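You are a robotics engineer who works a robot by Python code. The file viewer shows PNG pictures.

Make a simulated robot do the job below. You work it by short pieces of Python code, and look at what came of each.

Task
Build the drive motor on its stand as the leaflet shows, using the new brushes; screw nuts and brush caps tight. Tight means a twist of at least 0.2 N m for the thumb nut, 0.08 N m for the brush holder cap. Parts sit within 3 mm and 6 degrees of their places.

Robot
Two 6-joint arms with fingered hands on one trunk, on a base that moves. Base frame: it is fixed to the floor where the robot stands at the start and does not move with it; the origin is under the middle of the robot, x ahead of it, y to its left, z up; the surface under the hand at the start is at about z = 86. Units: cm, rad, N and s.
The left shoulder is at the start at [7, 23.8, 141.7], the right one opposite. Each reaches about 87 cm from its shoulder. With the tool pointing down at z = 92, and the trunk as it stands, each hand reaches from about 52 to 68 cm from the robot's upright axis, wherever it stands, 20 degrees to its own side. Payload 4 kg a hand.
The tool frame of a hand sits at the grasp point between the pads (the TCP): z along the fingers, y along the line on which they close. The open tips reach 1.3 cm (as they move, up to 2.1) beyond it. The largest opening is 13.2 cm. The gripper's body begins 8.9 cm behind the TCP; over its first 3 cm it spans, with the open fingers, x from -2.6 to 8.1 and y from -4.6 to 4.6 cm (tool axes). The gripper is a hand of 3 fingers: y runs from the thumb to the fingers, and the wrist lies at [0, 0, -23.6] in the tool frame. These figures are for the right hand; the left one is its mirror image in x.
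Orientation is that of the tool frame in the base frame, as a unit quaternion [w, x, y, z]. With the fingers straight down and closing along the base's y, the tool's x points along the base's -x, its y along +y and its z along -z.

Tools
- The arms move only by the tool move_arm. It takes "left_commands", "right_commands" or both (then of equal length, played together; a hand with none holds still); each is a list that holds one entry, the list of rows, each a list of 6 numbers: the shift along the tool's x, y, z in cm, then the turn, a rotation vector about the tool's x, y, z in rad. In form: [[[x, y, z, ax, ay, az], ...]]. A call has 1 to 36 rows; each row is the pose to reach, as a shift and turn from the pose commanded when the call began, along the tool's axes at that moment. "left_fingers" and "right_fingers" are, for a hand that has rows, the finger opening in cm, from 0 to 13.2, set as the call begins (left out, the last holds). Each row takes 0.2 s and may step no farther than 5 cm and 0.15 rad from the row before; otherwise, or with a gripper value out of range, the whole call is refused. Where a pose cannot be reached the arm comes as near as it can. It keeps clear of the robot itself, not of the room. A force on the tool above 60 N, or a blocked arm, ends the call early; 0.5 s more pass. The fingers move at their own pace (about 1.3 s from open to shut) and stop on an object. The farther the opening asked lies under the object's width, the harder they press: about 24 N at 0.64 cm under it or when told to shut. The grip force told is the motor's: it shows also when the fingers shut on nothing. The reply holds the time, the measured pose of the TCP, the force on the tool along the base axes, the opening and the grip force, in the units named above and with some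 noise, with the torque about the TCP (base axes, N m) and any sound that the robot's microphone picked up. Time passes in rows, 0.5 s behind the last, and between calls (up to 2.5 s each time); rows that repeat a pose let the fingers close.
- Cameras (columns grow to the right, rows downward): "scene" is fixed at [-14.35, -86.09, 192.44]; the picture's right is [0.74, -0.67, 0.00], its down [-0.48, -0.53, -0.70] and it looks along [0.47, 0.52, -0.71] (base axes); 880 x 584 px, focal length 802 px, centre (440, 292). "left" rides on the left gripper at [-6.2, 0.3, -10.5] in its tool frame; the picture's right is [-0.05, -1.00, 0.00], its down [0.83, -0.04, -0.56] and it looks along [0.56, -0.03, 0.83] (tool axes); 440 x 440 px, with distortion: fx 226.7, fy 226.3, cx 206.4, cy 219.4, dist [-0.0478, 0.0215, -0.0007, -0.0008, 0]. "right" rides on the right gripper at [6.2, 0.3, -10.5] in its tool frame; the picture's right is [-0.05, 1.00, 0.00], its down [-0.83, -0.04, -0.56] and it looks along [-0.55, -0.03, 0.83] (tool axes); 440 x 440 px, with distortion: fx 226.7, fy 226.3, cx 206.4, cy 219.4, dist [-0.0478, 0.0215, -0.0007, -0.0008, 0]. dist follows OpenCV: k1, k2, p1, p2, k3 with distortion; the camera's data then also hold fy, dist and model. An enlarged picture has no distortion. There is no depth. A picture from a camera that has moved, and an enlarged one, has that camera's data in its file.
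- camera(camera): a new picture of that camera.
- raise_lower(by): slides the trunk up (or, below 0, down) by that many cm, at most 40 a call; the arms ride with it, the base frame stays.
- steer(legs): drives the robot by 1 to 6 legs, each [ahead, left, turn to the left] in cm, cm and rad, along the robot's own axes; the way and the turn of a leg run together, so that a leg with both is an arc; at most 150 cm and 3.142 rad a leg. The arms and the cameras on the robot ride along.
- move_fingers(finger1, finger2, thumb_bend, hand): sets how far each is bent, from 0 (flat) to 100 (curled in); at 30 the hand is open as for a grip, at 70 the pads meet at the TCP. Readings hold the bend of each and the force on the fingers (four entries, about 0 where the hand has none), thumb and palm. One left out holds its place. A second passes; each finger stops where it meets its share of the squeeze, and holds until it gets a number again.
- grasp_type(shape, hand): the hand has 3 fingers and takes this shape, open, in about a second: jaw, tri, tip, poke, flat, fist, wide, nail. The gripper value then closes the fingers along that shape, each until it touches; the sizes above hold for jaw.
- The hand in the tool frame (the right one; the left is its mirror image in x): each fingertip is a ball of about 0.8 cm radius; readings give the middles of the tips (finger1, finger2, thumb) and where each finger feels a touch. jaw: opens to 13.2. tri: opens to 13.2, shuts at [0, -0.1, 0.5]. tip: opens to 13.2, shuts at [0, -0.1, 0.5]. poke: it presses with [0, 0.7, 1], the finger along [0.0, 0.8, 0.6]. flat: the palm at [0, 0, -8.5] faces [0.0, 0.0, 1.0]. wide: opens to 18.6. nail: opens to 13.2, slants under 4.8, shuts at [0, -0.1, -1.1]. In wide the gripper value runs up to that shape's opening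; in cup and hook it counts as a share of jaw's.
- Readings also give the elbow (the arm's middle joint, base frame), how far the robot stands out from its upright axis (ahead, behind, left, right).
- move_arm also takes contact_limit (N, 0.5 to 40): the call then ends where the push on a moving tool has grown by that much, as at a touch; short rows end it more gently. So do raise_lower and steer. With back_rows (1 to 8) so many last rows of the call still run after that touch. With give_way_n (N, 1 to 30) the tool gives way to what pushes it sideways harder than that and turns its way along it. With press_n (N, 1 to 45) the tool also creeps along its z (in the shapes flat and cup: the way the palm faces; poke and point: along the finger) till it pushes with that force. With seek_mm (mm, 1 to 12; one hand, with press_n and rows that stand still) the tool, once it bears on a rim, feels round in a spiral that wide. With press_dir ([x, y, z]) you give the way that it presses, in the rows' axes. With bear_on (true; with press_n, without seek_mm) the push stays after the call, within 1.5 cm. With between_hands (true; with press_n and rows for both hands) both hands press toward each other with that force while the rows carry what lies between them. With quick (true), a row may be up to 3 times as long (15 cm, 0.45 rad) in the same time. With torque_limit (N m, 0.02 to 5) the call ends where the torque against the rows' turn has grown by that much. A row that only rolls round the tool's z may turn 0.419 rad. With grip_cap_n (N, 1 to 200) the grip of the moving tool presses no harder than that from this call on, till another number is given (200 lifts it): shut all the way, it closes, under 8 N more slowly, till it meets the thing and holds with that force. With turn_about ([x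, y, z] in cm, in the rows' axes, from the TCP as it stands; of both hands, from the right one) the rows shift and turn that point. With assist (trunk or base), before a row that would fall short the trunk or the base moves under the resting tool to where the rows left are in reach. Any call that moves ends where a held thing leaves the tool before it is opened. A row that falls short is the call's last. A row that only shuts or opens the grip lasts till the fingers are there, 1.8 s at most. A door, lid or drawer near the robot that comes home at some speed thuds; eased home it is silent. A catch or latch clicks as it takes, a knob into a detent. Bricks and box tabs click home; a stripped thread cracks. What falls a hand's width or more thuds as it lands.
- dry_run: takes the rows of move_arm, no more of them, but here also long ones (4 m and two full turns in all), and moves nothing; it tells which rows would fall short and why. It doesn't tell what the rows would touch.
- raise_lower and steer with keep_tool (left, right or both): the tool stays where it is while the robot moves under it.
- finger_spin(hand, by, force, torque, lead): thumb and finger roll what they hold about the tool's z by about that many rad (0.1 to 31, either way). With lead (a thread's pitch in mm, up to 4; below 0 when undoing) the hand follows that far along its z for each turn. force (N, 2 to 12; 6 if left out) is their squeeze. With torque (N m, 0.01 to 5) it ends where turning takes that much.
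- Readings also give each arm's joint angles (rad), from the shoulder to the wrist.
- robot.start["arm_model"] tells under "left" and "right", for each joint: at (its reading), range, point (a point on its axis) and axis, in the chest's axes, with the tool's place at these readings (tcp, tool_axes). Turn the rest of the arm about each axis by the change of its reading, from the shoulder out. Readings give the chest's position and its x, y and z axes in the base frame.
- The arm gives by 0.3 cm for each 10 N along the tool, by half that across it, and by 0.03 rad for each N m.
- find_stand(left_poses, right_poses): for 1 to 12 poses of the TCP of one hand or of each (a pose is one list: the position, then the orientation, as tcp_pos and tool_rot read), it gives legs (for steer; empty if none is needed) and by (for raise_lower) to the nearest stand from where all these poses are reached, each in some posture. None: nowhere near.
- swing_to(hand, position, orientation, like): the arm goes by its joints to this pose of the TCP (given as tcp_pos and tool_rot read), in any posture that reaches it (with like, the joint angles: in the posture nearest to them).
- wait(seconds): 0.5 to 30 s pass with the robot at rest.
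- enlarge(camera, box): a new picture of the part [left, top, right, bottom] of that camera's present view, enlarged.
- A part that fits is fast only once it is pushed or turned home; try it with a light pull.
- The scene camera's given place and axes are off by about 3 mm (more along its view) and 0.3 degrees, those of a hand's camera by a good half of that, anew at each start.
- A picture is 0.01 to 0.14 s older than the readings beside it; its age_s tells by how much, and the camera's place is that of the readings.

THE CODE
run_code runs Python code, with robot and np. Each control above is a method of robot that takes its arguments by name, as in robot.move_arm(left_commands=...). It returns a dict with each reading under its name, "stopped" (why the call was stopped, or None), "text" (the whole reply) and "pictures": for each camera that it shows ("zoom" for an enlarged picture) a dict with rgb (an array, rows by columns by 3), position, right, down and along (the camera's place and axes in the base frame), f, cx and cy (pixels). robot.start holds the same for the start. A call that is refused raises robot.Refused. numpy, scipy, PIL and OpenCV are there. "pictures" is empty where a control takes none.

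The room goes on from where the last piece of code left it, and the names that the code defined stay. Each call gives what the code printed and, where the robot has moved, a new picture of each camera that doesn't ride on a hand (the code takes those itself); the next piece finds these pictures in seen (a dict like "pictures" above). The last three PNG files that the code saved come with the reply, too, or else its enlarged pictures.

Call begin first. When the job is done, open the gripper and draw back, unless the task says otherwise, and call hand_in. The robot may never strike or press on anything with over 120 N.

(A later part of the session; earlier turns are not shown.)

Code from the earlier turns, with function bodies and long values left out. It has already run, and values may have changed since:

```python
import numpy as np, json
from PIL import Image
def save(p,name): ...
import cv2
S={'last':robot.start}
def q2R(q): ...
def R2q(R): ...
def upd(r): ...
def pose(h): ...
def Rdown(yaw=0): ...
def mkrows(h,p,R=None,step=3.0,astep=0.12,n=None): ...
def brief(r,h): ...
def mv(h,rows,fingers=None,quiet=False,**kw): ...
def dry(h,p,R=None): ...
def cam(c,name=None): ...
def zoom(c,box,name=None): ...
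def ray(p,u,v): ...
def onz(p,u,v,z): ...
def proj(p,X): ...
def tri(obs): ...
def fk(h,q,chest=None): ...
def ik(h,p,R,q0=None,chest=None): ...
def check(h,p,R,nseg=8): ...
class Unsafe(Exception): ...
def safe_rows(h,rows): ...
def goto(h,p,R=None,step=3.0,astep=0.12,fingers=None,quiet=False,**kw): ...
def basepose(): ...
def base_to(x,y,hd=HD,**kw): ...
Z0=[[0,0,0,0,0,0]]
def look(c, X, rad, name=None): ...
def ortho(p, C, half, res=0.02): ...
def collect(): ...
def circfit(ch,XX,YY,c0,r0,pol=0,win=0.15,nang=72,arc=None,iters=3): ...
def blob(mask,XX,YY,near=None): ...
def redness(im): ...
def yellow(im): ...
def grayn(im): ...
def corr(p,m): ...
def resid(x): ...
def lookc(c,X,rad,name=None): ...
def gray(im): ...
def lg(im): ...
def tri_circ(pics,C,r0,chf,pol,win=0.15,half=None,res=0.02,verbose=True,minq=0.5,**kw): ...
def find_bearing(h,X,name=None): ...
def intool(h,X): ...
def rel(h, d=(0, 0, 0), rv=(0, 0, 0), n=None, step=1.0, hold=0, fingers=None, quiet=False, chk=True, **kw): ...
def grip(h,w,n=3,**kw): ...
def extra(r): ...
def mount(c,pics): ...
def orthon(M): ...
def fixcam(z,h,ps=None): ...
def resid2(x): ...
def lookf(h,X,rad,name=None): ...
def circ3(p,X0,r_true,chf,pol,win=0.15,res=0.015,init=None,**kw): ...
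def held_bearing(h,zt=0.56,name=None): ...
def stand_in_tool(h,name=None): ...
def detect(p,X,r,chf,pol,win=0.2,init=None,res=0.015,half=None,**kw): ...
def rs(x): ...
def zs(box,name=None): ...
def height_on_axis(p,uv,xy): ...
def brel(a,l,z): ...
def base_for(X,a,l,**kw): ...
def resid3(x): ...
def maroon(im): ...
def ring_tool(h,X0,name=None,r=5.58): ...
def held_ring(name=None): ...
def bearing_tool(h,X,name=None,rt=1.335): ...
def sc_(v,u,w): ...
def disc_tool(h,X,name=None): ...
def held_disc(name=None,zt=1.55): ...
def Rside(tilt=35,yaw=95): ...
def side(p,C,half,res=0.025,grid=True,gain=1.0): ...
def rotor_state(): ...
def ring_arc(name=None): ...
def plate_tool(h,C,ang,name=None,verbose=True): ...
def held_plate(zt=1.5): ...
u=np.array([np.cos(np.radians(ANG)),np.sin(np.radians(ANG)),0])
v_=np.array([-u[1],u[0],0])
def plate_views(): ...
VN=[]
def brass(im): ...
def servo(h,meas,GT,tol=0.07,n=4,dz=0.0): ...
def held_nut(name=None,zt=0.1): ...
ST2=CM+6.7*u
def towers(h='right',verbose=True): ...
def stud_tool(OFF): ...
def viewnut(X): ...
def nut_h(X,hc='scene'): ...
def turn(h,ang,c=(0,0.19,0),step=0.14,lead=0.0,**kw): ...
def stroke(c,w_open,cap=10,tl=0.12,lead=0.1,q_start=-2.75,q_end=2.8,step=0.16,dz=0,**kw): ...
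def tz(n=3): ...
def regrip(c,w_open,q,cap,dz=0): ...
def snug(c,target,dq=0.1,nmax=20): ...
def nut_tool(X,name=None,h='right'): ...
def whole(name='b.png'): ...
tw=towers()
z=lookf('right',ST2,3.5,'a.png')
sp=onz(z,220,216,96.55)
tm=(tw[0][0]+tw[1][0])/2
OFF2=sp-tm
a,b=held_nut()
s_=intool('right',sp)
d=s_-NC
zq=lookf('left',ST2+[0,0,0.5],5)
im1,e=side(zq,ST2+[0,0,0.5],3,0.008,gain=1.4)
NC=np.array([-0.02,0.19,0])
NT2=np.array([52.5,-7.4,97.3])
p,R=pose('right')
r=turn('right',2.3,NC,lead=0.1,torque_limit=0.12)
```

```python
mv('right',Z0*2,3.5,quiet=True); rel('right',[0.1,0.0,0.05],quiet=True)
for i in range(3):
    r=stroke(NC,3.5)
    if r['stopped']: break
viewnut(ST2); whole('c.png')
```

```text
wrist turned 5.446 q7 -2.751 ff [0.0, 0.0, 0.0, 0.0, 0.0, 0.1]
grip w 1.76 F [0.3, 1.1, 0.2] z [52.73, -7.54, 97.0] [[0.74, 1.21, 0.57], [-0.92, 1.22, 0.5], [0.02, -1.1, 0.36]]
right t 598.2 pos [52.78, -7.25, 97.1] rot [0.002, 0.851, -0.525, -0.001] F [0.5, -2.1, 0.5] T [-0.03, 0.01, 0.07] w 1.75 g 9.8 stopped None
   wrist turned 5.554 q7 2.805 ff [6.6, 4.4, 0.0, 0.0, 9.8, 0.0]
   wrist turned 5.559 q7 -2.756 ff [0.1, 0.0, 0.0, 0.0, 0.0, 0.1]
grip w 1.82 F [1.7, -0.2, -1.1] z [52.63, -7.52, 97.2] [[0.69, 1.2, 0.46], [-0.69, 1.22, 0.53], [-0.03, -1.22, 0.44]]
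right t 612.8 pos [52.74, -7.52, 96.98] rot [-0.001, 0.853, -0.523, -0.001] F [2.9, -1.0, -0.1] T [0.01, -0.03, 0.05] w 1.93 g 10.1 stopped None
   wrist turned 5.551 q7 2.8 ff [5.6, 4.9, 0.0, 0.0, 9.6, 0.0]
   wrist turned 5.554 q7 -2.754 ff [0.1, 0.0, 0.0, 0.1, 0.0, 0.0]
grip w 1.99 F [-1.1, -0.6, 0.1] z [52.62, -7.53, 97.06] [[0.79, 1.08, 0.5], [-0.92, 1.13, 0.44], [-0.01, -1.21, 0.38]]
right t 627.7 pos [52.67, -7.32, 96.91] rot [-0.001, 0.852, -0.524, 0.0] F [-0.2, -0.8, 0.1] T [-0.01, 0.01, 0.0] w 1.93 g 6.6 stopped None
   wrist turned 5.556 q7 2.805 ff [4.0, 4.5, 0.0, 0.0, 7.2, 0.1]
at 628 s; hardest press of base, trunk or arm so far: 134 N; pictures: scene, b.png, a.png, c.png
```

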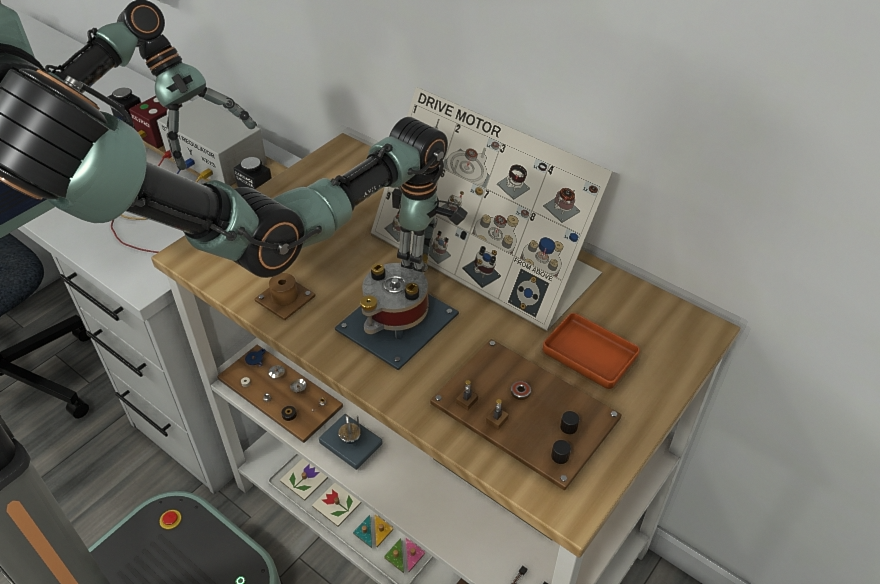

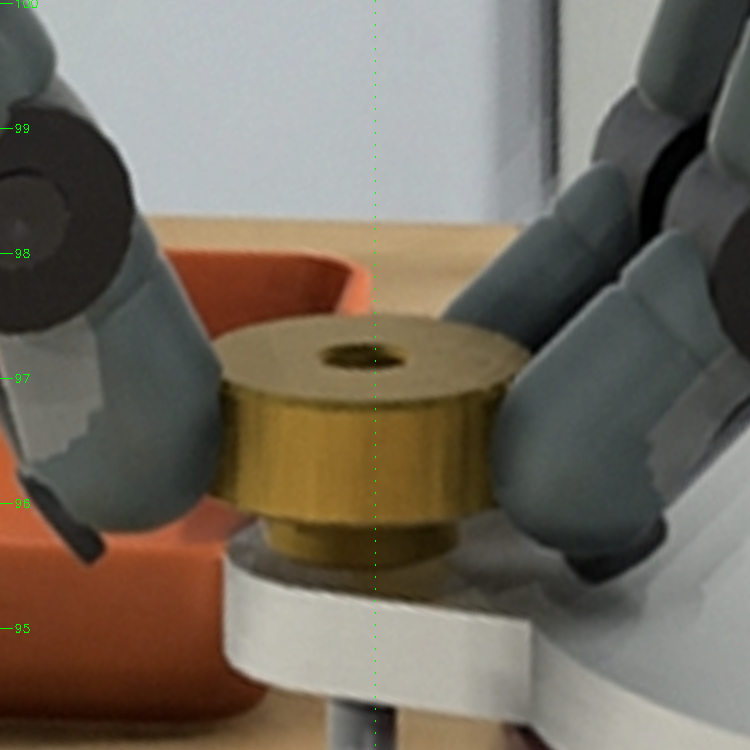

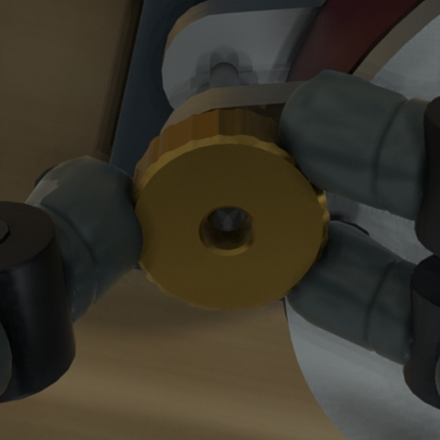

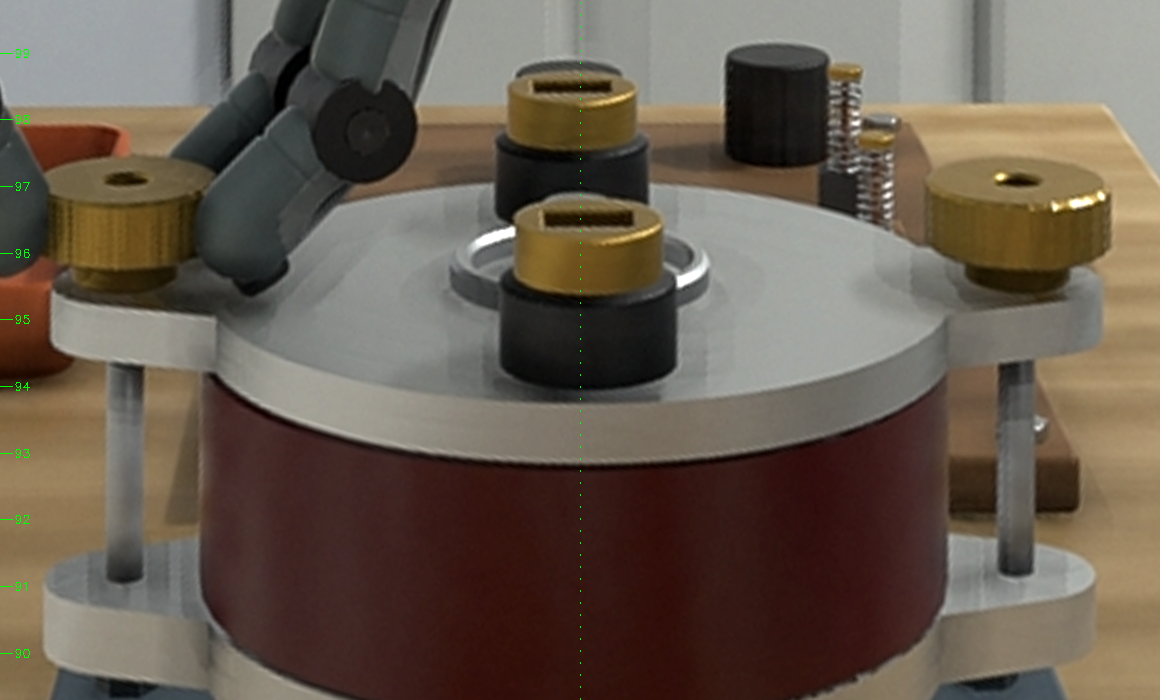

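```python
regrip(NC,3.5,-2.75,24,dz=0.08); print('zero',tz())
r=turn('right',2.8,NC,step=0.08,lead=0.1,torque_limit=0.1); print(tz())
if not r['stopped']:
    t=snug(NC,0.12,dq=0.15,nmax=18)
whole('c.png')
```

```text
wrist turned 5.557 q7 -2.756 ff [0.1, 0.1, 0.0, 0.0, 0.0, 0.0]
grip 1.68 17.2 [1.1, 0.0, -0.5] [52.79, -7.44, 97.02] [[0.82, 1.13, 0.53], [-0.81, 1.3, 0.54], [0.03, -1.2, 0.44]]
zero -0.02
right t 644.3 pos [52.26, -7.32, 96.95] rot [-0.001, 0.68, 0.733, 0.0] F [3.1, 1.6, 0.0] T [-0.01, -0.07, 0.03] w 1.67 g 24.0 stopped None
   wrist turned 2.807 q7 0.056 ff [13.9, 15.6, 0.0, 0.1, 21.5, 0.0]
0.02666666666666667
   wrist turned 0.149 q7 0.201 ff [14.1, 15.3, 0.1, 0.1, 21.5, 0.0]
  torque 0.055 [2.7, 2.2, 0.2] None
   wrist turned 0.15 q7 0.351 ff [14.2, 15.1, 0.0, 0.0, 21.8, 0.1]
  torque 0.005 [2.0, 1.4, -0.1] None
   wrist turned 0.148 q7 0.501 ff [14.4, 15.0, 0.0, 0.0, 21.9, 0.0]
  torque 0.045 [2.9, 2.5, -0.1] None
   wrist turned 0.152 q7 0.653 ff [14.4, 15.2, 0.1, 0.2, 22.0, 0.1]
  torque 0.05 [2.4, 0.8, 0.1] None
   wrist turned 0.146 q7 0.799 ff [14.6, 15.7, 0.0, 0.0, 23.3, 0.0]
  torque 0.04 [2.9, 1.5, -0.3] None
   wrist turned 0.152 q7 0.953 ff [14.2, 15.6, 0.0, 0.0, 23.5, 0.0]
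  torque 0.03 [2.4, 1.7, 0.4] None
   wrist turned 0.145 q7 1.1 ff [14.5, 15.4, 0.0, 0.1, 23.3, 0.0]
  torque 0.03 [3.7, 1.1, 0.5] None
   wrist turned 0.149 q7 1.25 ff [14.8, 15.3, 0.0, 0.1, 23.3, 0.1]
  torque 0.05 [3.2, 0.7, 0.5] None
   wrist turned 0.149 q7 1.4 ff [14.8, 15.4, 0.0, 0.0, 23.3, 0.0]
  torque 0.045 [4.0, 0.4, -0.2] None
   wrist turned 0.151 q7 1.552 ff [14.6, 15.4, 0.0, 0.0, 23.6, 0.1]
  torque 0.05 [3.2, 1.6, -0.4] None
   wrist turned 0.147 q7 1.7 ff [14.4, 15.2, 0.0, 0.1, 23.8, 0.1]
  torque 0.06 [3.8, 1.0, 0.6] None
   wrist turned 0.152 q7 1.852 ff [14.5, 15.1, 0.0, 0.1, 23.8, 0.0]
  torque 0.025 [4.0, 0.0, 0.0] None
   wrist turned 0.146 q7 1.998 ff [14.3, 16.5, 0.0, 0.0, 24.0, 0.1]
  torque 0.035 [3.9, -0.6, 0.0] None
   wrist turned 0.152 q7 2.15 ff [14.1, 16.4, 0.0, 0.0, 24.1, 0.0]
  torque 0.03 [2.4, -1.3, -0.1] None
   wrist turned 0.145 q7 2.295 ff [13.9, 16.8, 0.1, 0.0, 24.0, 0.0]
  torque 0.045 [2.5, -1.8, 0.0] None
   wrist turned 0.15 q7 2.445 ff [14.2, 15.9, 0.0, 0.0, 22.9, 0.1]
  torque 0.045 [1.8, -1.1, -0.7] None
   wrist turned 0.149 q7 2.594 ff [14.0, 15.6, 0.1, 0.0, 23.0, 0.0]
  torque 0.07 [2.3, -1.8, -0.3] None
   wrist turned 0.149 q7 2.744 ff [13.9, 15.7, 0.0, 0.0, 23.4, 0.0]
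  torque 0.045 [2.9, -1.5, 0.1] None
at 681 s; hardest press of base, trunk or arm so far: 134 N; pictures: scene, c.png
```

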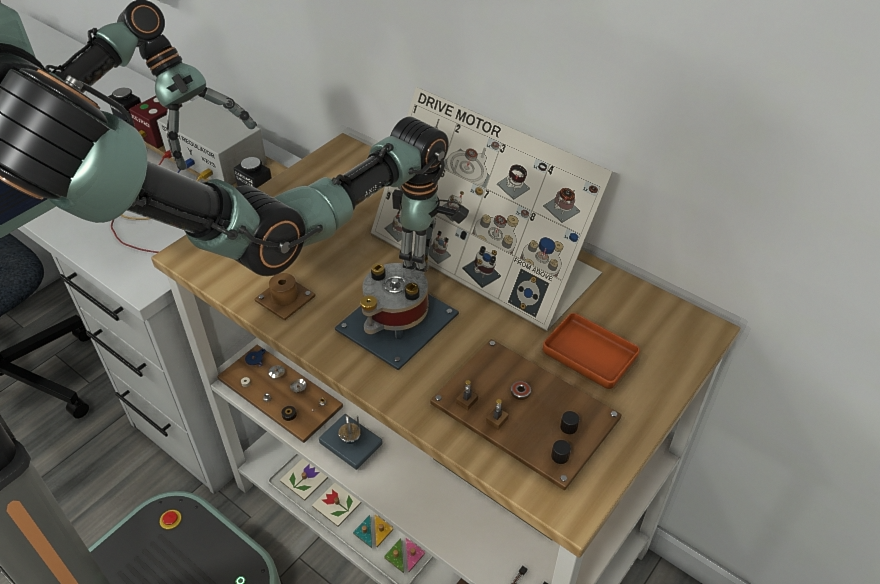

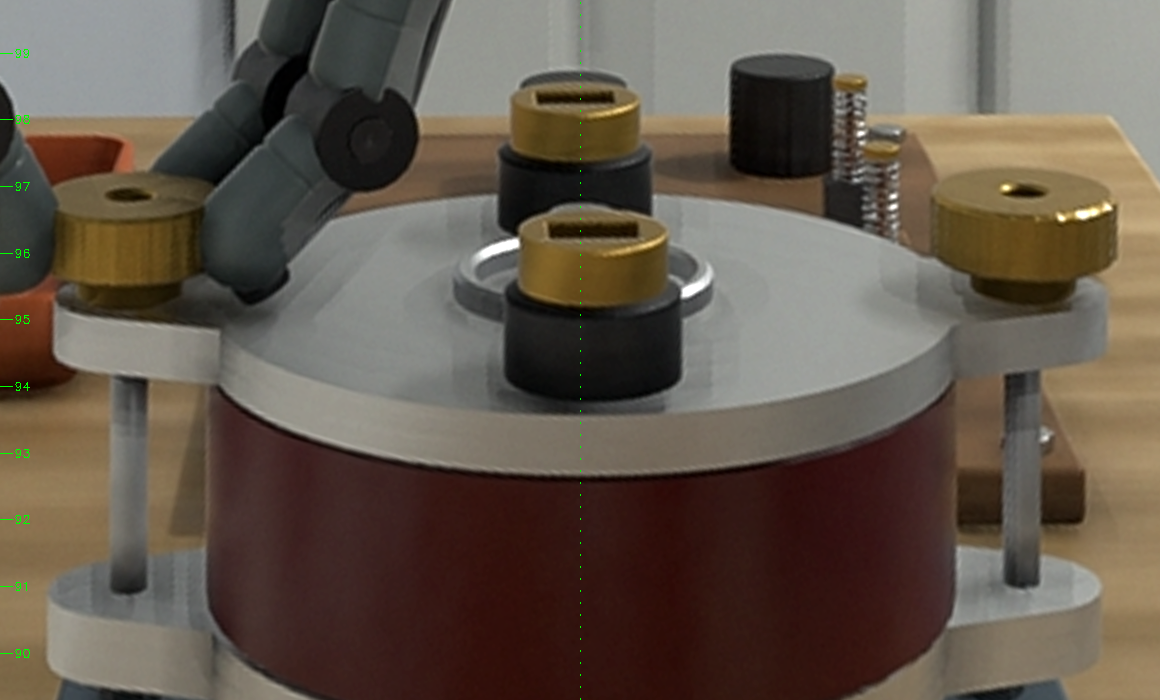

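```python
def to_nut(X,yaw,zt=97.0,w=3.8):
    mv('right',Z0*3,w,quiet=True); p,R=pose('right'); rel('right',[0,0,max(0.1,100.5-p[2])],step=0.8,quiet=True)
    y0=np.degrees(np.arctan2(-R[0,1],R[1,1])); q7=S['last']['right_joint angles'][6]
    y0=y0-360*np.round((y0-(9-np.degrees(q7+1.6)))/360)
    p,R=pose('right')
    if abs(y0-yaw)>150: goto('right',p,Rdown((y0+yaw)/2),astep=0.14,quiet=True)
    goto('right',np.r_[(X-Rdown(yaw)@NC)[:2],100.5],Rdown(yaw),step=1.5,astep=0.14,quiet=True); upd(robot.wait(seconds=0.5))
    servo('right',lambda:nut_tool(X),NC)
    p,R=pose('right'); r=rel('right',[0,0,zt+0.6-p[2]],step=0.3,contact_limit=2.5,quiet=True)
    servo('right',lambda:nut_tool(X),NC,tol=0.06)
    p,R=pose('right'); r=rel('right',[0,0,zt-p[2]],step=0.1,contact_limit=2.5)
def relieve(h='right'):
    r=upd(robot.wait(seconds=1)); F=np.array(r[h+'_mean force'])
    if np.hypot(*F[:2])>1.5: rel(h,[0.02*F[0],0.02*F[1],0],quiet=True); r=upd(robot.wait(seconds=1))
    print('side force',F,'->',r[h+'_mean force'])
def snug(c,target,dq=0.1,nmax=20,n=3):
    out=[]
    for i in range(nmax):
        if S['last']['right_joint angles'][6]+dq>2.9: break
        r=turn('right',dq,c,step=0.05,quiet=True); t=tz(n); out.append(round(t,3)); extra(r)
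        if t>=target or r['stopped']: break
    print('torques',out,'F',r['right_force'],r['stopped']); return t
def turn(h,ang,c=(0,0.19,0),step=0.14,lead=0.0,**kw):
    n=int(np.ceil(abs(ang)/step)); rows=[[0,0,float(lead*ang/6.283*(i+1)/n),0,0,float(ang*(i+1)/n)] for i in range(n)]
    safe_rows(h,rows); q0=S['last'][h+'_joint angles'][6]
    r=mv(h,rows,turn_about=[float(x) for x in c],**kw)
    if not kw.get('quiet'): print('   wrist turned',round(abs(r[h+'_joint angles'][6]-q0),3),'q7',r[h+'_joint angles'][6],'ff',r[h+'_finger forces'])
    return r
NT1=np.array([39.33,-9.5,96.87]); NT2=np.array([52.5,-7.4,96.87])
to_nut(NT1,50)
r=grip('right',0,n=5,grip_cap_n=24); print(r.get('right_touch')); relieve(); print('zero',tz())
t=snug(NC,0.14,dq=0.15,nmax=25)
whole('c.png')
```

```text
nut [39.225 -9.662 96.87 ] [0.34  0.148 3.529] by size [0.328 0.148 3.558] r 1.357 q 0.95
nut [39.199 -9.731 96.87 ] [0.044 0.084 3.39 ] by size [-0.001  0.083  3.494] r 1.350 q 0.97
nut [39.349 -9.679 96.87 ] [0.008 0.24  3.521] by size [-0.031  0.24   3.61 ] r 1.351 q 0.98
nut [39.332 -9.686 96.87 ] [-0.141  0.234  0.872] by size [-0.148  0.234  0.885] r 1.358 q 0.94
nut [39.185 -9.826 96.87 ] [0.02  0.224 0.711] by size [-0.066  0.224  0.87 ] r 1.341 q 0.91
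right t 698.7 pos [39.43, -9.91, 97.01] rot [0.0, -0.421, 0.907, 0.003] F [-0.4, 0.2, 0.1] T [0.01, -0.01, -0.01] w 3.76 g 0.1 stopped None
right t 700.8 pos [39.48, -9.93, 96.99] rot [0.001, -0.421, 0.907, 0.003] F [0.7, -0.1, 0.0] T [0.05, 0.0, 0.05] w 1.77 g 20.7 stopped None
   tips [[1.26, 1.79, 0.54], [-1.2, 1.89, 0.5], [0.05, -1.6, 0.38]] ff [8.7, 9.8, 0.1, 0.0, 18.9, 0.0]
[[0.99, 1.31, 0.47], [-0.92, 1.41, 0.55], [0.02, -1.04, 0.42]]
side force [ 1.37 -0.33 -0.25] -> [1.37, -0.33, -0.25]
zero 0.03666666666666667
torques [0.047, 0.027, 0.043, 0.053, 0.033, 0.053, 0.043, 0.073, 0.08, 0.093, 0.12, 0.137, 0.113, 0.147] F [-2.1, 1.6, -0.1] None
at 738 s; hardest press of base, trunk or arm so far: 134 N; pictures: scene, c.png
```

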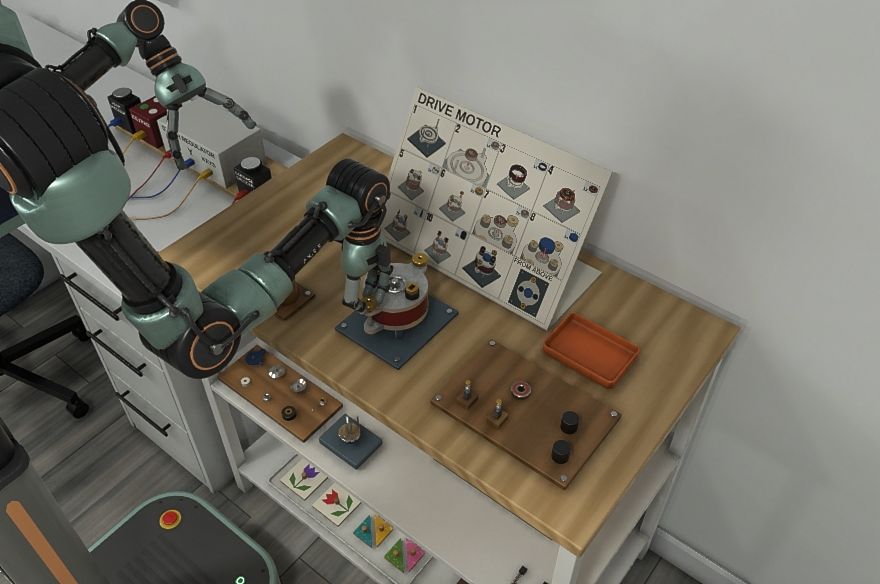

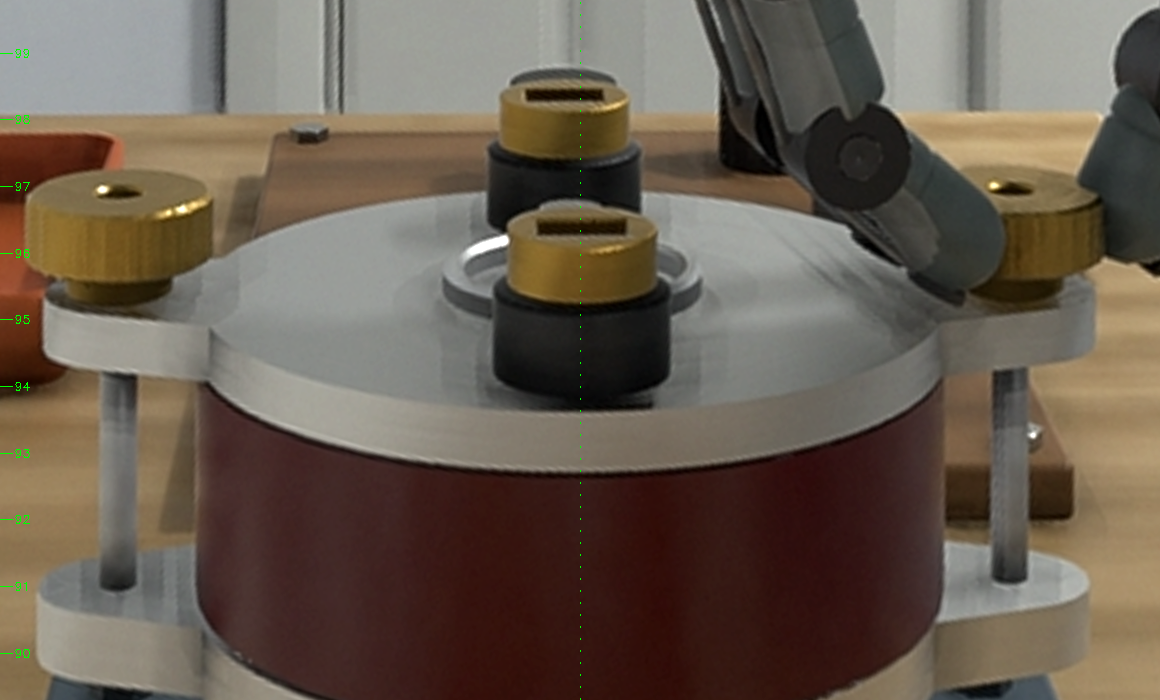

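```python
to_nut(NT2,55)
r=grip('right',0,n=5,grip_cap_n=24); print(r.get('right_touch')); relieve(); print('zero',tz())
t=snug(NC,0.29,dq=0.15,nmax=28)
print(S['last']['right_finger forces'],S['last']['right_joint angles'])
whole('c.png'); lookf('right',NT2,3,'a.png')
```

```text
nut [52.515 -7.572 96.87 ] [0.109 0.231 3.62 ] by size [0.112 0.231 3.612] r 1.361 q 0.87
nut [52.501 -7.441 96.87 ] [-0.05   0.164  3.76 ] by size [0.025 0.165 3.587] r 1.377 q 0.80
nut [52.345 -7.666 96.87 ] [0.153 0.205 0.62 ] by size [-0.003  0.204  0.911] r 1.325 q 0.82
nut [52.546 -7.524 96.87 ] [-0.069  0.19   0.72 ] by size [-0.142  0.189  0.853] r 1.344 q 0.81
right t 751.1 pos [52.63, -7.72, 96.96] rot [0.001, -0.46, 0.888, 0.0] F [1.1, 0.0, -0.6] T [0.0, -0.03, 0.0] w 3.83 g 0.1 stopped None
right t 753.2 pos [52.59, -7.71, 96.91] rot [0.0, -0.46, 0.888, 0.001] F [-1.1, 0.8, 0.3] T [0.05, 0.03, 0.05] w 1.88 g 20.6 stopped None
   tips [[1.2, 1.53, 0.47], [-1.19, 1.81, 0.57], [-0.02, -1.68, 0.33]] ff [8.5, 10.8, 0.1, 0.0, 16.4, 0.0]
[[0.7, 1.17, 0.43], [-0.92, 1.26, 0.53], [-0.01, -1.11, 0.32]]
side force [-1.25  0.18  0.3 ] -> [-1.25, 0.18, 0.3]
zero 0.01
torques [0.08, 0.117, 0.137, 0.137, 0.153, 0.157, 0.21, 0.21, 0.25, 0.253, 0.287, 0.273, 0.177, 0.247, 0.237, 0.183, 0.307] F [-0.4, 11.5, 0.5] None
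[11.8, 18.3, 0.1, 0.0, 18.2, 0.1] [0.574, 0.063, 0.0, 1.005, 0.058, -1.573, 0.141]
at 798 s; hardest press of base, trunk or arm so far: 134 N; pictures: scene, c.png, a.png
```

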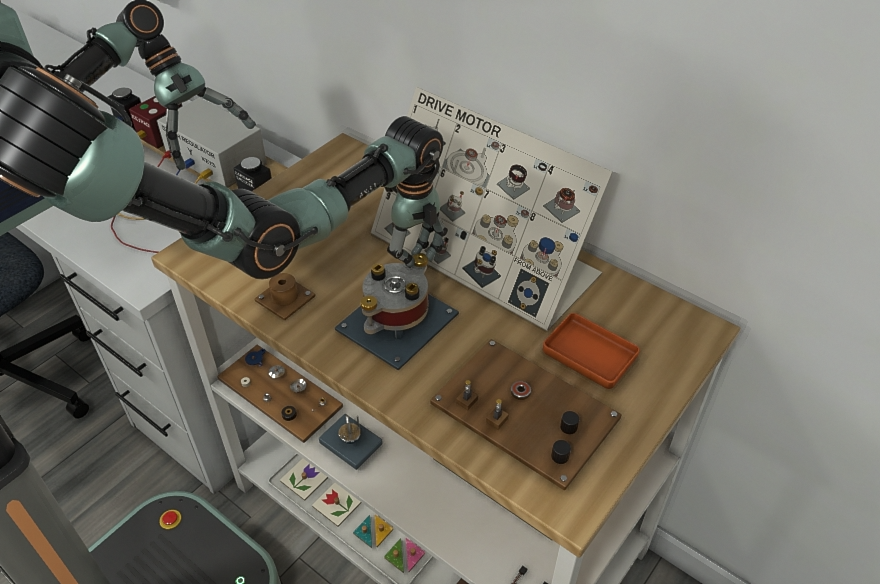

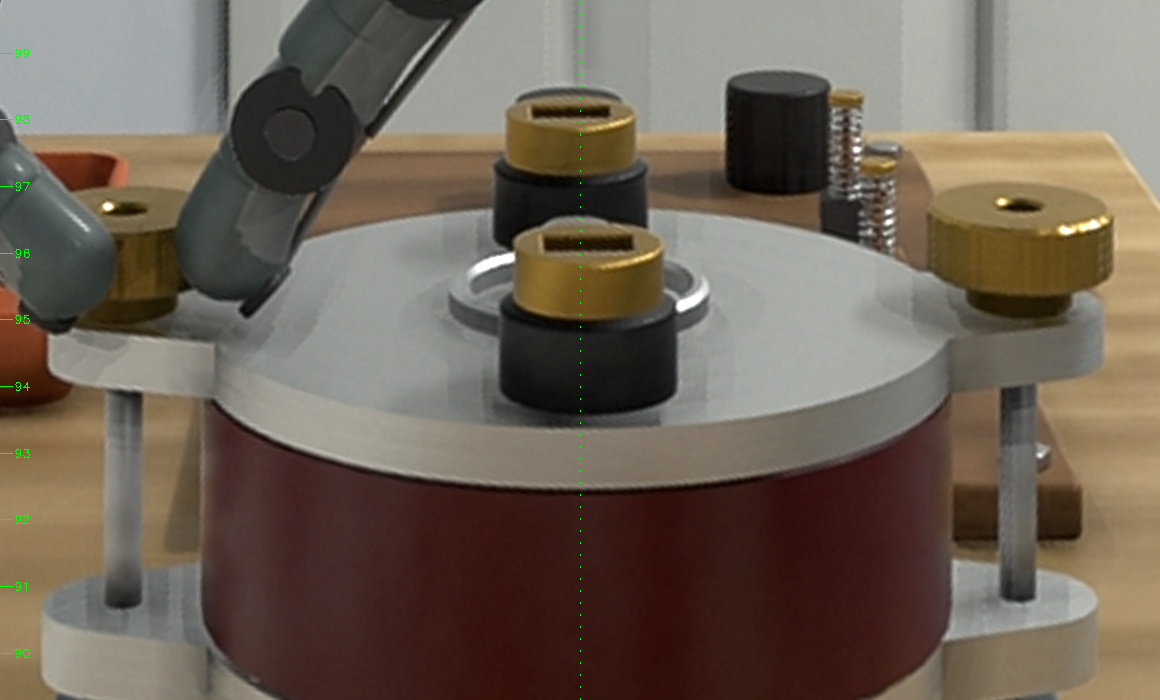

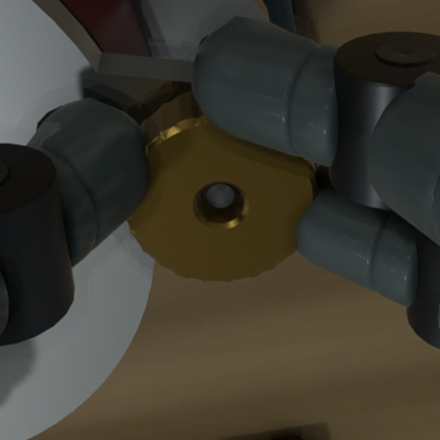

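```python
grip('right',4.2)
to_nut(NT1,55,w=4.2)
r=grip('right',0,n=5,grip_cap_n=30); print(r.get('right_touch')); relieve(); print('zero',tz())
def snug(c,target,dq=0.1,nmax=20,n=3):
    out=[]
    for i in range(nmax):
        if S['last']['right_joint angles'][6]+dq>2.9: break
        r=turn('right',dq,c,step=0.05,quiet=True); t=tz(n); extra(r); r=S['last']
        tp=np.array(r['right_fingertips']); print('  T %.3f'%t,'F',r['right_mean force'],'tips y',tp[:,1],'q7',r['right_joint angles'][6])
        if t>=target or r['stopped'] or np.hypot(*r['right_mean force'][:2])>8: break
    return t
t=snug(NC,0.275,dq=0.12,nmax=20)
whole('c.png'); lookf('right',NT1,3,'a.png')
```

```text
right t 800.4 pos [52.33, -6.64, 96.89] rot [-0.002, 0.706, 0.708, 0.004] F [0.0, 0.4, 0.2] T [-0.01, -0.04, 0.0] w 4.27 g 0.1 stopped None
   tips [[1.14, 2.9, 0.44], [-1.21, 2.92, 0.55], [0.0, -3.05, 0.34]] ff [0.1, 0.1, 0.0, 0.1, 0.0, 0.1]
nut [39.229 -9.646 96.87 ] [0.282 0.206 3.59 ] by size [0.306 0.207 3.532] r 1.366 q 0.93
nut [39.2  -9.49 96.87] [0.053 0.256 3.591] by size [0.065 0.255 3.564] r 1.363 q 0.90
nut [39.206 -9.472 96.87 ] [0.038 0.248 3.601] by size [0.039 0.248 3.598] r 1.360 q 0.98
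nut [39.109 -9.517 96.87 ] [0.028 0.103 3.61 ] by size [0.016 0.103 3.638] r 1.357 q 0.95
nut [39.137 -9.748 96.87 ] [0.038 0.209 0.74 ] by size [-0.084  0.209  0.967] r 1.333 q 0.98
nut [39.137 -9.747 96.87 ] [0.023 0.171 0.74 ] by size [-0.105  0.169  0.975] r 1.332 q 0.89
right t 813.8 pos [39.36, -10.01, 97.07] rot [0.001, -0.46, 0.888, 0.002] F [-0.2, -0.1, 0.5] T [-0.01, 0.0, 0.01] w 4.27 g 0.1 stopped None
right t 816.5 pos [39.27, -9.85, 96.98] rot [0.001, -0.462, 0.887, 0.002] F [-1.0, -0.4, -0.4] T [0.0, 0.02, 0.06] w 1.98 g 24.4 stopped None
   tips [[1.27, 1.41, 0.34], [-1.24, 1.81, 0.44], [-0.01, -1.7, 0.31]] ff [11.1, 12.2, 0.1, 0.0, 20.2, 0.0]
[[0.7, 1.03, 0.4], [-0.94, 1.44, 0.52], [-0.03, -1.13, 0.29]]
side force [-0.34 -0.55 -0.03] -> [-0.34, -0.55, -0.03]
zero 0.06333333333333334
  T 0.113 F [-2.29, -2.95, 0.49] tips y [ 1.41  1.81 -1.7 ] q7 -2.239
  T 0.123 F [-4.36, -2.33, 0.14] tips y [ 1.21  1.94 -1.71] q7 -2.117
  T 0.193 F [-5.62, -3.89, -0.1] tips y [ 1.05  1.94 -1.71] q7 -1.998
  T 0.233 F [-6.52, -2.39, 0.3] tips y [ 1.05  1.94 -1.71] q7 -1.88
  T 0.203 F [-6.45, -1.92, -0.24] tips y [ 1.05  1.85 -1.61] q7 -1.761
  T 0.230 F [-7.1, 0.03, 0.27] tips y [ 1.05  1.89 -1.61] q7 -1.642
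  T 0.243 F [-7.31, 0.08, 0.29] tips y [ 1.05  1.89 -1.57] q7 -1.522
  T 0.117 F [-9.5, -0.03, 0.16] tips y [ 0.88  1.92 -1.57] q7 -1.396
at 838 s; hardest press of base, trunk or arm so far: 134 N; pictures: scene, c.png, a.png
```

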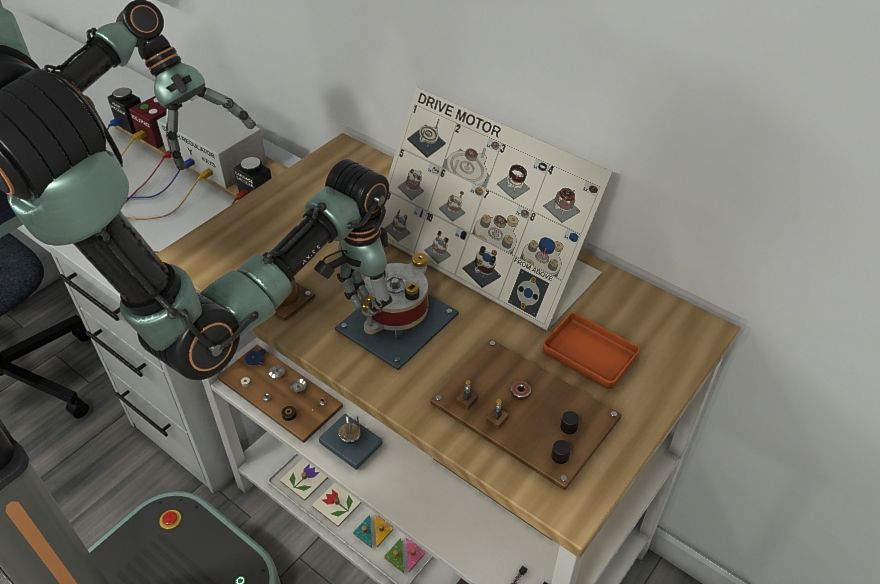

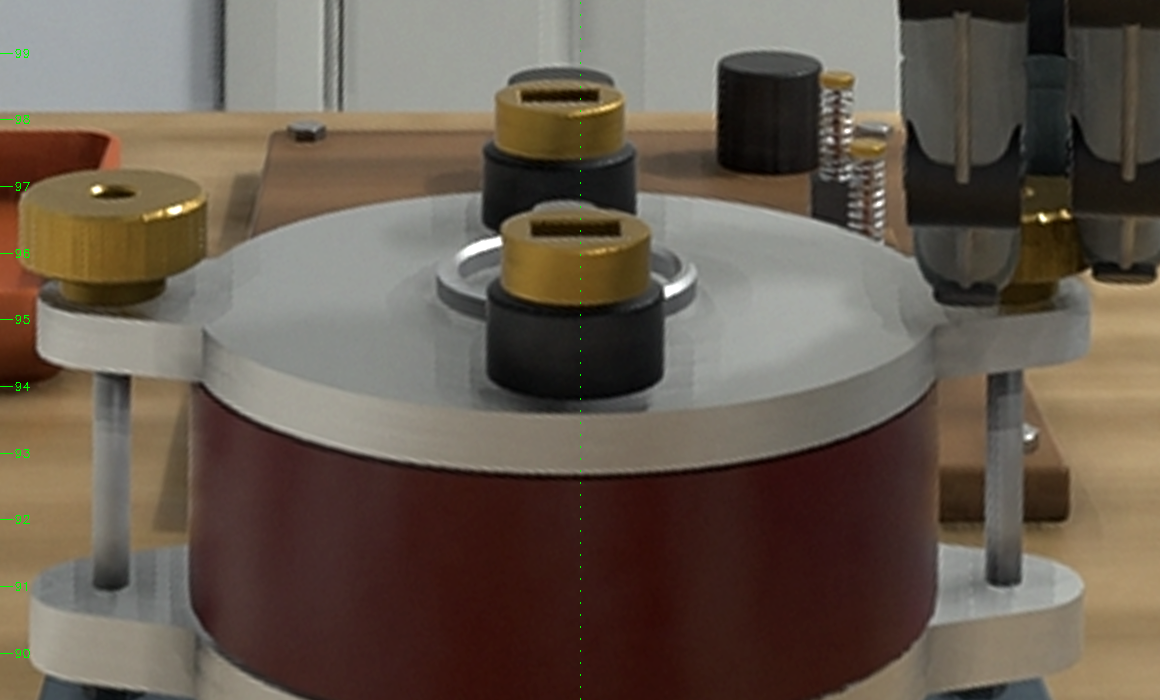

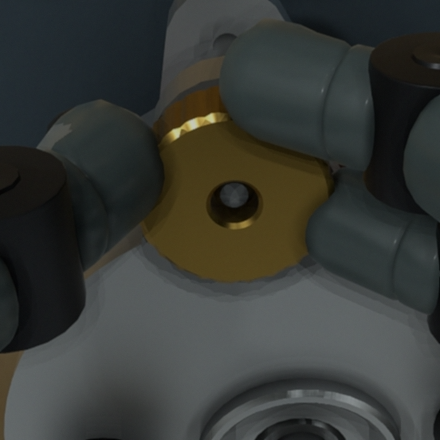

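```python
def axis_torque(X,r=None):
    r=r or S['last']; p,R=pose('right')
    a,_=nut_tool(X); off=R@np.array([a[0],a[1],0]); F=np.array(r.get('right_mean force',r['right_force']))
    return -(off[0]*F[1]-off[1]*F[0])/100
def recentre(X,yaw_q=None,zt=None):
    mv('right',Z0*3,3.9,quiet=True)
    if yaw_q is not None: turn('right',yaw_q-S['last']['right_joint angles'][6],NC,step=0.25,quiet=True)
    servo('right',lambda:nut_tool(X),NC+[0.08,0,0],tol=0.06)
recentre(NT1,-1.8)
r=grip('right',1.35,n=5,grip_cap_n=200); print(r.get('right_touch')); print('zero',tz())
r=turn('right',1.0,NC,step=0.07,torque_limit=0.3); print(r['right_fingertips'])
t=tz(2); print('held',t,'corr',axis_torque(NT1),S['last']['right_mean force'])
lookf('right',NT1,3,'a.png')
```

```text
nut [39.188 -9.719 96.87 ] [-0.047  0.34   0.331] by size [-0.091  0.341  0.407] r 1.350 q 0.87
nut [39.161 -9.51  96.87 ] [-0.001  0.152  0.32 ] by size [-0.064  0.151  0.432] r 1.346 q 0.87
nut [39.169 -9.512 96.87 ] [-0.     0.181  0.33 ] by size [-0.053  0.181  0.423] r 1.348 q 0.93
nut [38.937 -9.647 96.87 ] [0.166 0.227 0.101] by size [0.029 0.227 0.344] r 1.329 q 0.97
right t 845.5 pos [39.19, -9.83, 96.93] rot [-0.001, -0.2, 0.98, 0.002] F [0.9, -0.7, -0.2] T [0.02, 0.02, -0.06] w 2.06 g 23.8 stopped None
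   tips [[1.16, 1.58, 0.39], [-1.17, 1.83, 0.47], [0.03, -1.66, 0.31]] ff [10.5, 12.2, 0.0, 0.0, 21.8, 0.0]
[[0.79, 1.28, 0.41], [-0.83, 1.46, 0.42], [-0.07, -1.09, 0.33]]
zero -0.043333333333333335
right t 852.0 pos [38.8, -9.44, 97.01] rot [-0.003, 0.291, 0.957, 0.001] F [-7.8, 4.5, -0.4] T [0.04, 0.01, 0.22] w 1.87 g 19.3 stopped None
   wrist turned 0.991 q7 -0.805 ff [8.4, 12.6, 0.1, 0.1, 16.1, 0.1]
[[1.16, 1.17, 0.35], [-1.2, 1.96, 0.45], [-0.03, -1.58, 0.28]]
nut [39.205 -9.43  96.87 ] [-0.329  0.22   0.148] by size [-0.77   0.219  0.875] r 1.273 q 0.57
held 0.20500000000000002 corr -0.01653994258110981 [-7.57, 4.19, 0.01]
at 853 s; hardest press of base, trunk or arm so far: 134 N; pictures: scene, a.png
```

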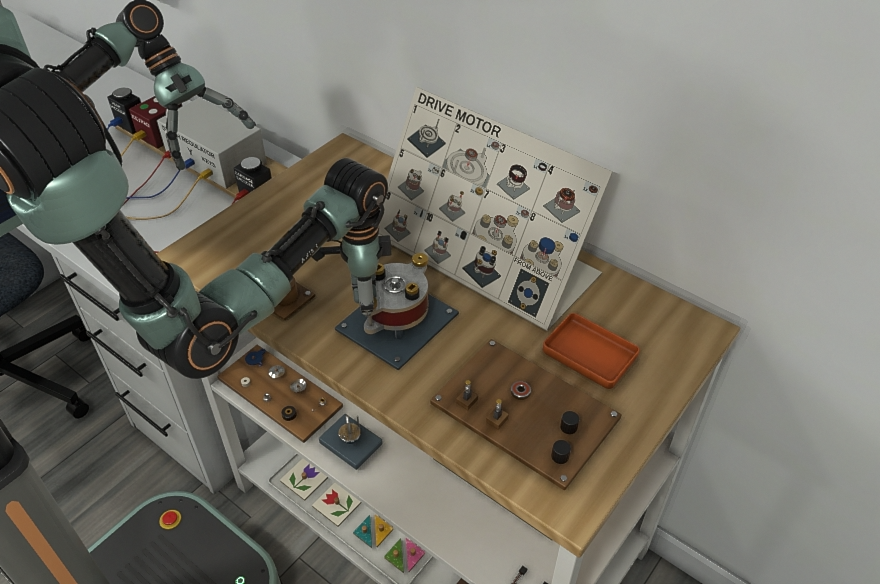

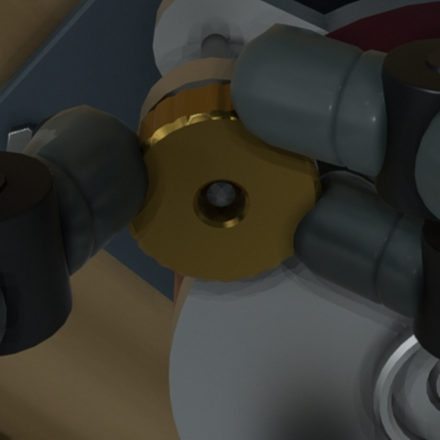

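```python
recentre(NT1,-1.6)
p,R=pose('right'); print(p)
r=upd(robot.finger_spin(hand='right',by=1.0,force=12,torque=0.28)); brief(r,'right'); extra(r); print(r['right_fingertips'],r['right_joint angles'])
lookf('right',NT1,3,'a.png')
```

```text
nut [39.216 -9.576 96.87 ] [0.015 0.241 0.261] by size [0.008 0.241 0.273] r 1.358 q 0.87
nut [39.199 -9.603 96.87 ] [0.077 0.175 0.381] by size [0.08  0.175 0.374] r 1.361 q 0.88
[39.31 -9.76 97.25]
right t 866.3 pos [38.67, -9.38, 97.11] rot [-0.002, 0.393, 0.919, 0.002] F [1.1, -0.1, 0.9] T [0.02, -0.04, 0.02] w 2.68 g 0.1 stopped None
   | fingers rolled: 0.995 | strokes: 1
[[1.16, 2.14, 0.48], [-1.18, 2.27, 0.57], [-0.02, -2.24, 0.45]] [0.103, 0.101, 0.0, 1.674, 0.108, -1.775, -0.586]
at 866 s; hardest press of base, trunk or arm so far: 134 N; pictures: scene, a.png
```

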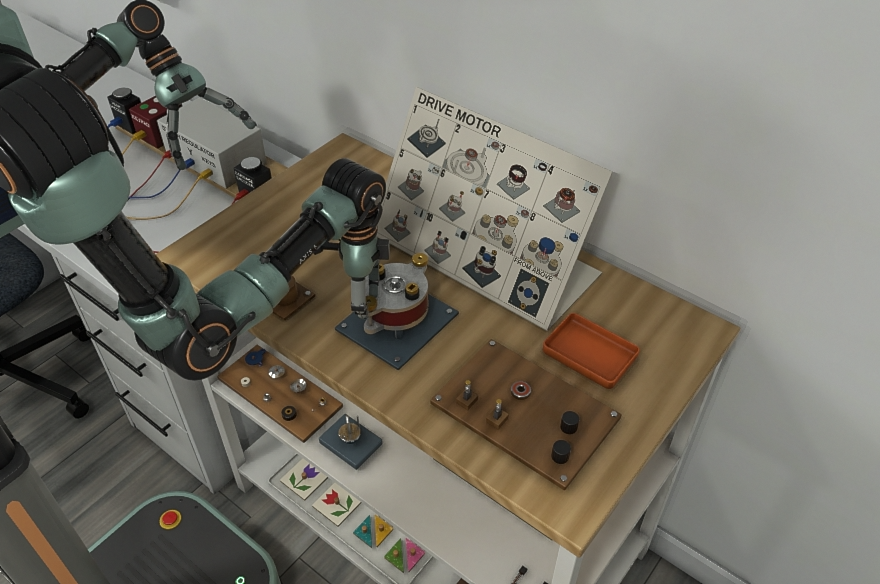

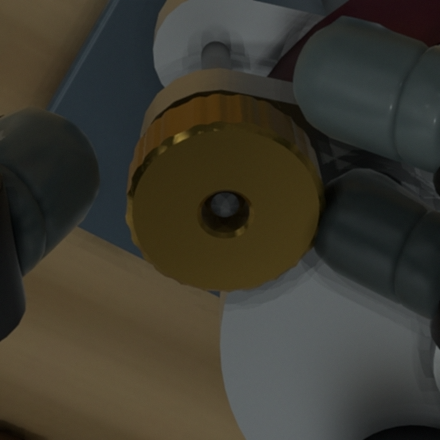

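```python
def polar(p,C,r0=1.15,r1=1.55,na=720):
    A=np.linspace(0,2*np.pi,na,endpoint=False); rr=np.linspace(r0,r1,60)
    P=np.stack([C[0]+rr[:,None]*np.cos(A),C[1]+rr[:,None]*np.sin(A),np.full((60,na),C[2])],-1)
    uv=proj(p,P.reshape(-1,3)).astype(np.float32)
    return cv2.remap(np.asarray(p['rgb']).astype(np.uint8),uv[:,0].reshape(60,na),uv[:,1].reshape(60,na),cv2.INTER_LINEAR)
im=polar(VN[4]['n1'],np.array([51.425,-39.661,88.4])); g=gray(im)[35:50].mean(0); F=np.abs(np.fft.rfft(g-g.mean())); print(np.argsort(-F[10:60])[:4]+10)
mv('right',Z0*3,3.9,quiet=True); servo('right',lambda:nut_tool(NT1),NC,tol=0.06)
z=lookf('right',NT1,2.4); c,c3,r,q=circ3(z,NT1,1.36,brass,-1,0.3,res=0.012)
im2=polar(z,c)
Image.fromarray(np.clip(np.vstack([cv2.resize(im,(1440,120)),2*cv2.resize(im2,(1440,120)).astype(float)]),0,255).astype(np.uint8)).save('a.png')
```

```text
[24 12 27 14]
nut [39.248 -9.355 96.87 ] [-0.441  0.379  0.278] by size [-0.526  0.381  0.417] r 1.343 q 0.94
nut [39.271 -9.457 96.87 ] [-0.2    0.24   0.309] by size [-0.246  0.24   0.389] r 1.350 q 0.99
nut [39.194 -9.354 96.87 ] [-0.002  0.198  0.23 ] by size [-0.101  0.198  0.404] r 1.338 q 0.99
at 869 s; hardest press of base, trunk or arm so far: 134 N; pictures: scene, a.png
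```

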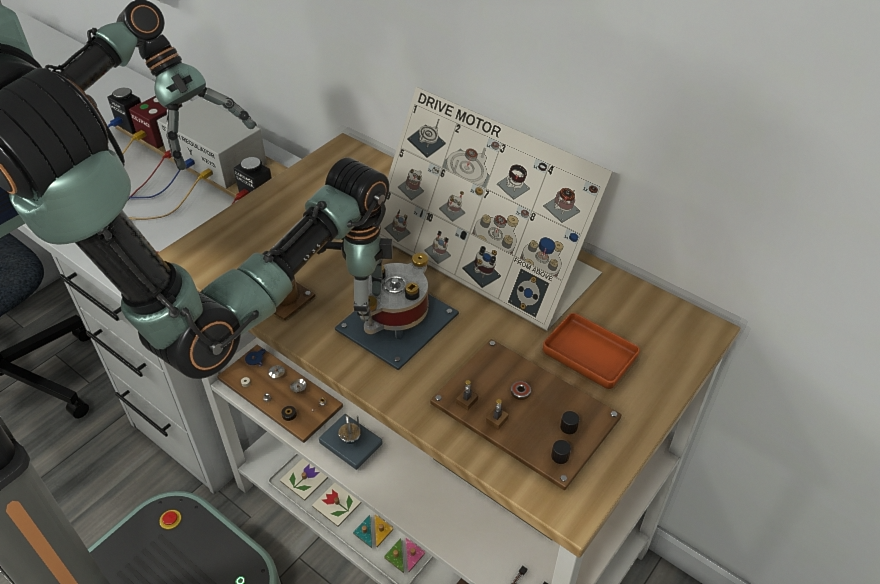

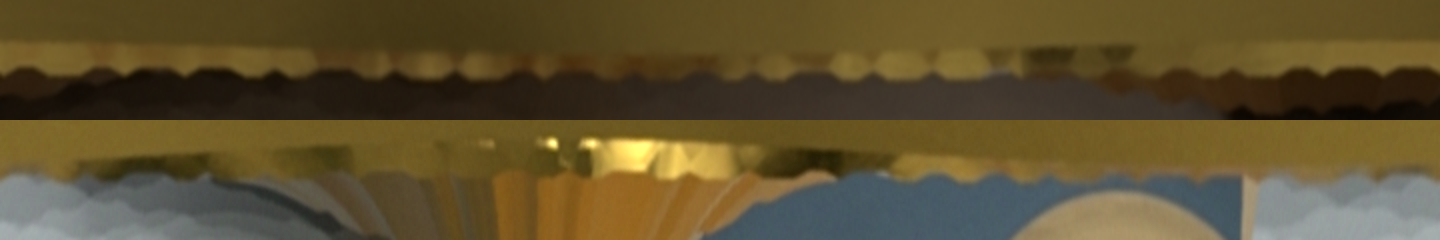

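```python
def nut_phase(X):
    z=lookf('right',X,2.2); p,R=pose('right'); far=np.degrees(np.arctan2(-R[1,0],-R[0,0]))
    im,XX,YY=ortho(z,X,2.2,0.01); o=circfit(lg(im),XX,YY,X,0.345,0,0.25,iters=1); 
    o=circfit(brass(im),XX,YY,X,1.35,-1,0.35,nang=144); c=np.r_[o[0],X[2]]
    pim=polar(z,c,o[1]-0.12,o[1]+0.14); b=brass(pim); A=np.arange(720)/2
    m=np.abs((A-far+180)%360-180)<=37.5
    prof=b[:,m].mean(0); prof=prof-np.polyval(np.polyfit(np.unwrap(np.radians(A[m])),prof,2),np.unwrap(np.radians(A[m]))) if False else prof
    a=np.radians((A[m]-far+180)%360-180); prof=prof-np.polyval(np.polyfit(a,prof,3),a)
    h=np.sum(prof*np.exp(1j*24*np.radians(A[m]))*np.cos(a*2.2)); return np.degrees(np.angle(h))/24,abs(h)/m.sum(),c
def lean_tighten(X,target=0.29,nmax=14,dq=0.06,ds=0.07,smax=0.55,fmax=20):
    s_=0; ph0,amp,c=nut_phase(X); tot=0; last=ph0
    for i in range(nmax):
        d=ds if s_+ds<=smax+1e-6 else 0
        rows=[[-d*k/2,0,0,0,0,dq*k/2] for k in (1,2)]; safe_rows('right',rows)
        r=mv('right',rows,quiet=True,turn_about=[float(NC[0]+s_),float(NC[1]),0]); s_+=d; extra(r); T0=r['right_wrist_torque'][2]
        t=(tz(2)*2+T0)/3; r=S['last']; ph,amp,c=nut_phase(X); dph=(ph-last+7.5)%15-7.5; tot+=dph; last=ph
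        p,R=pose('right'); off=(c-p)/100; F=np.array(r['right_mean force']); ta=t-(off[0]*F[1]-off[1]*F[0])
        print('T %.3f axis %.3f'%(t,ta),'Ftool',(R.T@F).round(1),'nut',intool('right',c)[:2],'tips',np.array(r['right_fingertips'])[:,1],'N',r['right_finger forces'][:2],r['right_finger forces'][4],'turn %.1f tot %.1f amp %.3f'%(-dph,-tot,amp))
        if ta>=target or np.hypot(*F[:2])>fmax or r['stopped']: break
    return ta
p,R=pose('right'); rel('right',[0,0,-0.1],quiet=True)
r=grip('right',0,n=5,grip_cap_n=200); print(r.get('right_touch'))
lean_tighten(NT1)
lookf('right',NT1,3,'a.png')
```

```text
right t 871.4 pos [38.94, -9.58, 96.87] rot [-0.003, 0.392, 0.92, 0.003] F [-2.6, -0.5, -0.4] T [0.03, -0.04, 0.05] w 1.94 g 24.1 stopped None
   tips [[1.18, 1.48, 0.44], [-1.21, 1.83, 0.54], [0.03, -1.68, 0.31]] ff [10.5, 11.6, 0.0, 0.1, 22.5, 0.0]
[[0.69, 1.26, 0.4], [-0.88, 1.45, 0.57], [0.01, -1.12, 0.29]]
T 0.140 axis 0.134 Ftool [ 2.7 -2.4 -0.6] nut [0.008 0.231] tips [ 1.48  1.83 -1.68] N [13.4, 10.5] 23.7 turn -2.2 tot -2.2 amp 0.002
T 0.167 axis 0.156 Ftool [ 4.3 -3.   0.1] nut [0.023 0.231] tips [ 1.48  1.83 -1.68] N [13.6, 10.6] 24.7 turn -0.1 tot -2.3 amp 0.001
T 0.157 axis 0.145 Ftool [ 5.5 -1.8  0.3] nut [-0.056  0.233] tips [ 1.41  1.92 -1.65] N [12.8, 11.8] 21.5 turn 0.7 tot -1.7 amp 0.002
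T 0.100 axis 0.086 Ftool [ 7.4 -1.   0.3] nut [-0.152  0.215] tips [ 1.26  1.96 -1.8 ] N [10.5, 12.8] 20.3 turn -0.9 tot -2.5 amp 0.002
T 0.190 axis 0.172 Ftool [ 9.  -0.   0.2] nut [-0.163  0.199] tips [ 1.26  1.96 -1.8 ] N [11.8, 13.0] 20.1 turn -0.9 tot -3.4 amp 0.001
T 0.203 axis 0.185 Ftool [10.3 -0.9  0.1] nut [-0.148  0.19 ] tips [ 1.26  1.96 -1.8 ] N [13.6, 12.4] 20.5 turn 1.5 tot -1.9 amp 0.001
T 0.200 axis 0.178 Ftool [10.7 -0.4  0.2] nut [-0.114  0.214] tips [ 1.26  1.96 -1.8 ] N [18.7, 13.3] 20.0 turn 0.4 tot -1.5 amp 0.001
T 0.243 axis 0.221 Ftool [10.8 -0.8 -0.2] nut [-0.14   0.213] tips [ 1.26  1.96 -1.62] N [19.2, 13.4] 20.4 turn -0.3 tot -1.8 amp 0.001
T 0.303 axis 0.277 Ftool [11.2 -0.2  0.2] nut [-0.165  0.234] tips [ 1.26  1.96 -1.62] N [20.9, 13.8] 20.3 turn 0.5 tot -1.3 amp 0.001
T 0.330 axis 0.303 Ftool [10.6  0.8 -0.1] nut [-0.117  0.242] tips [ 1.26  1.96 -1.62] N [21.2, 14.5] 19.5 turn 2.1 tot 0.8 amp 0.001
at 888 s; hardest press of base, trunk or arm so far: 134 N; pictures: scene, a.png
```

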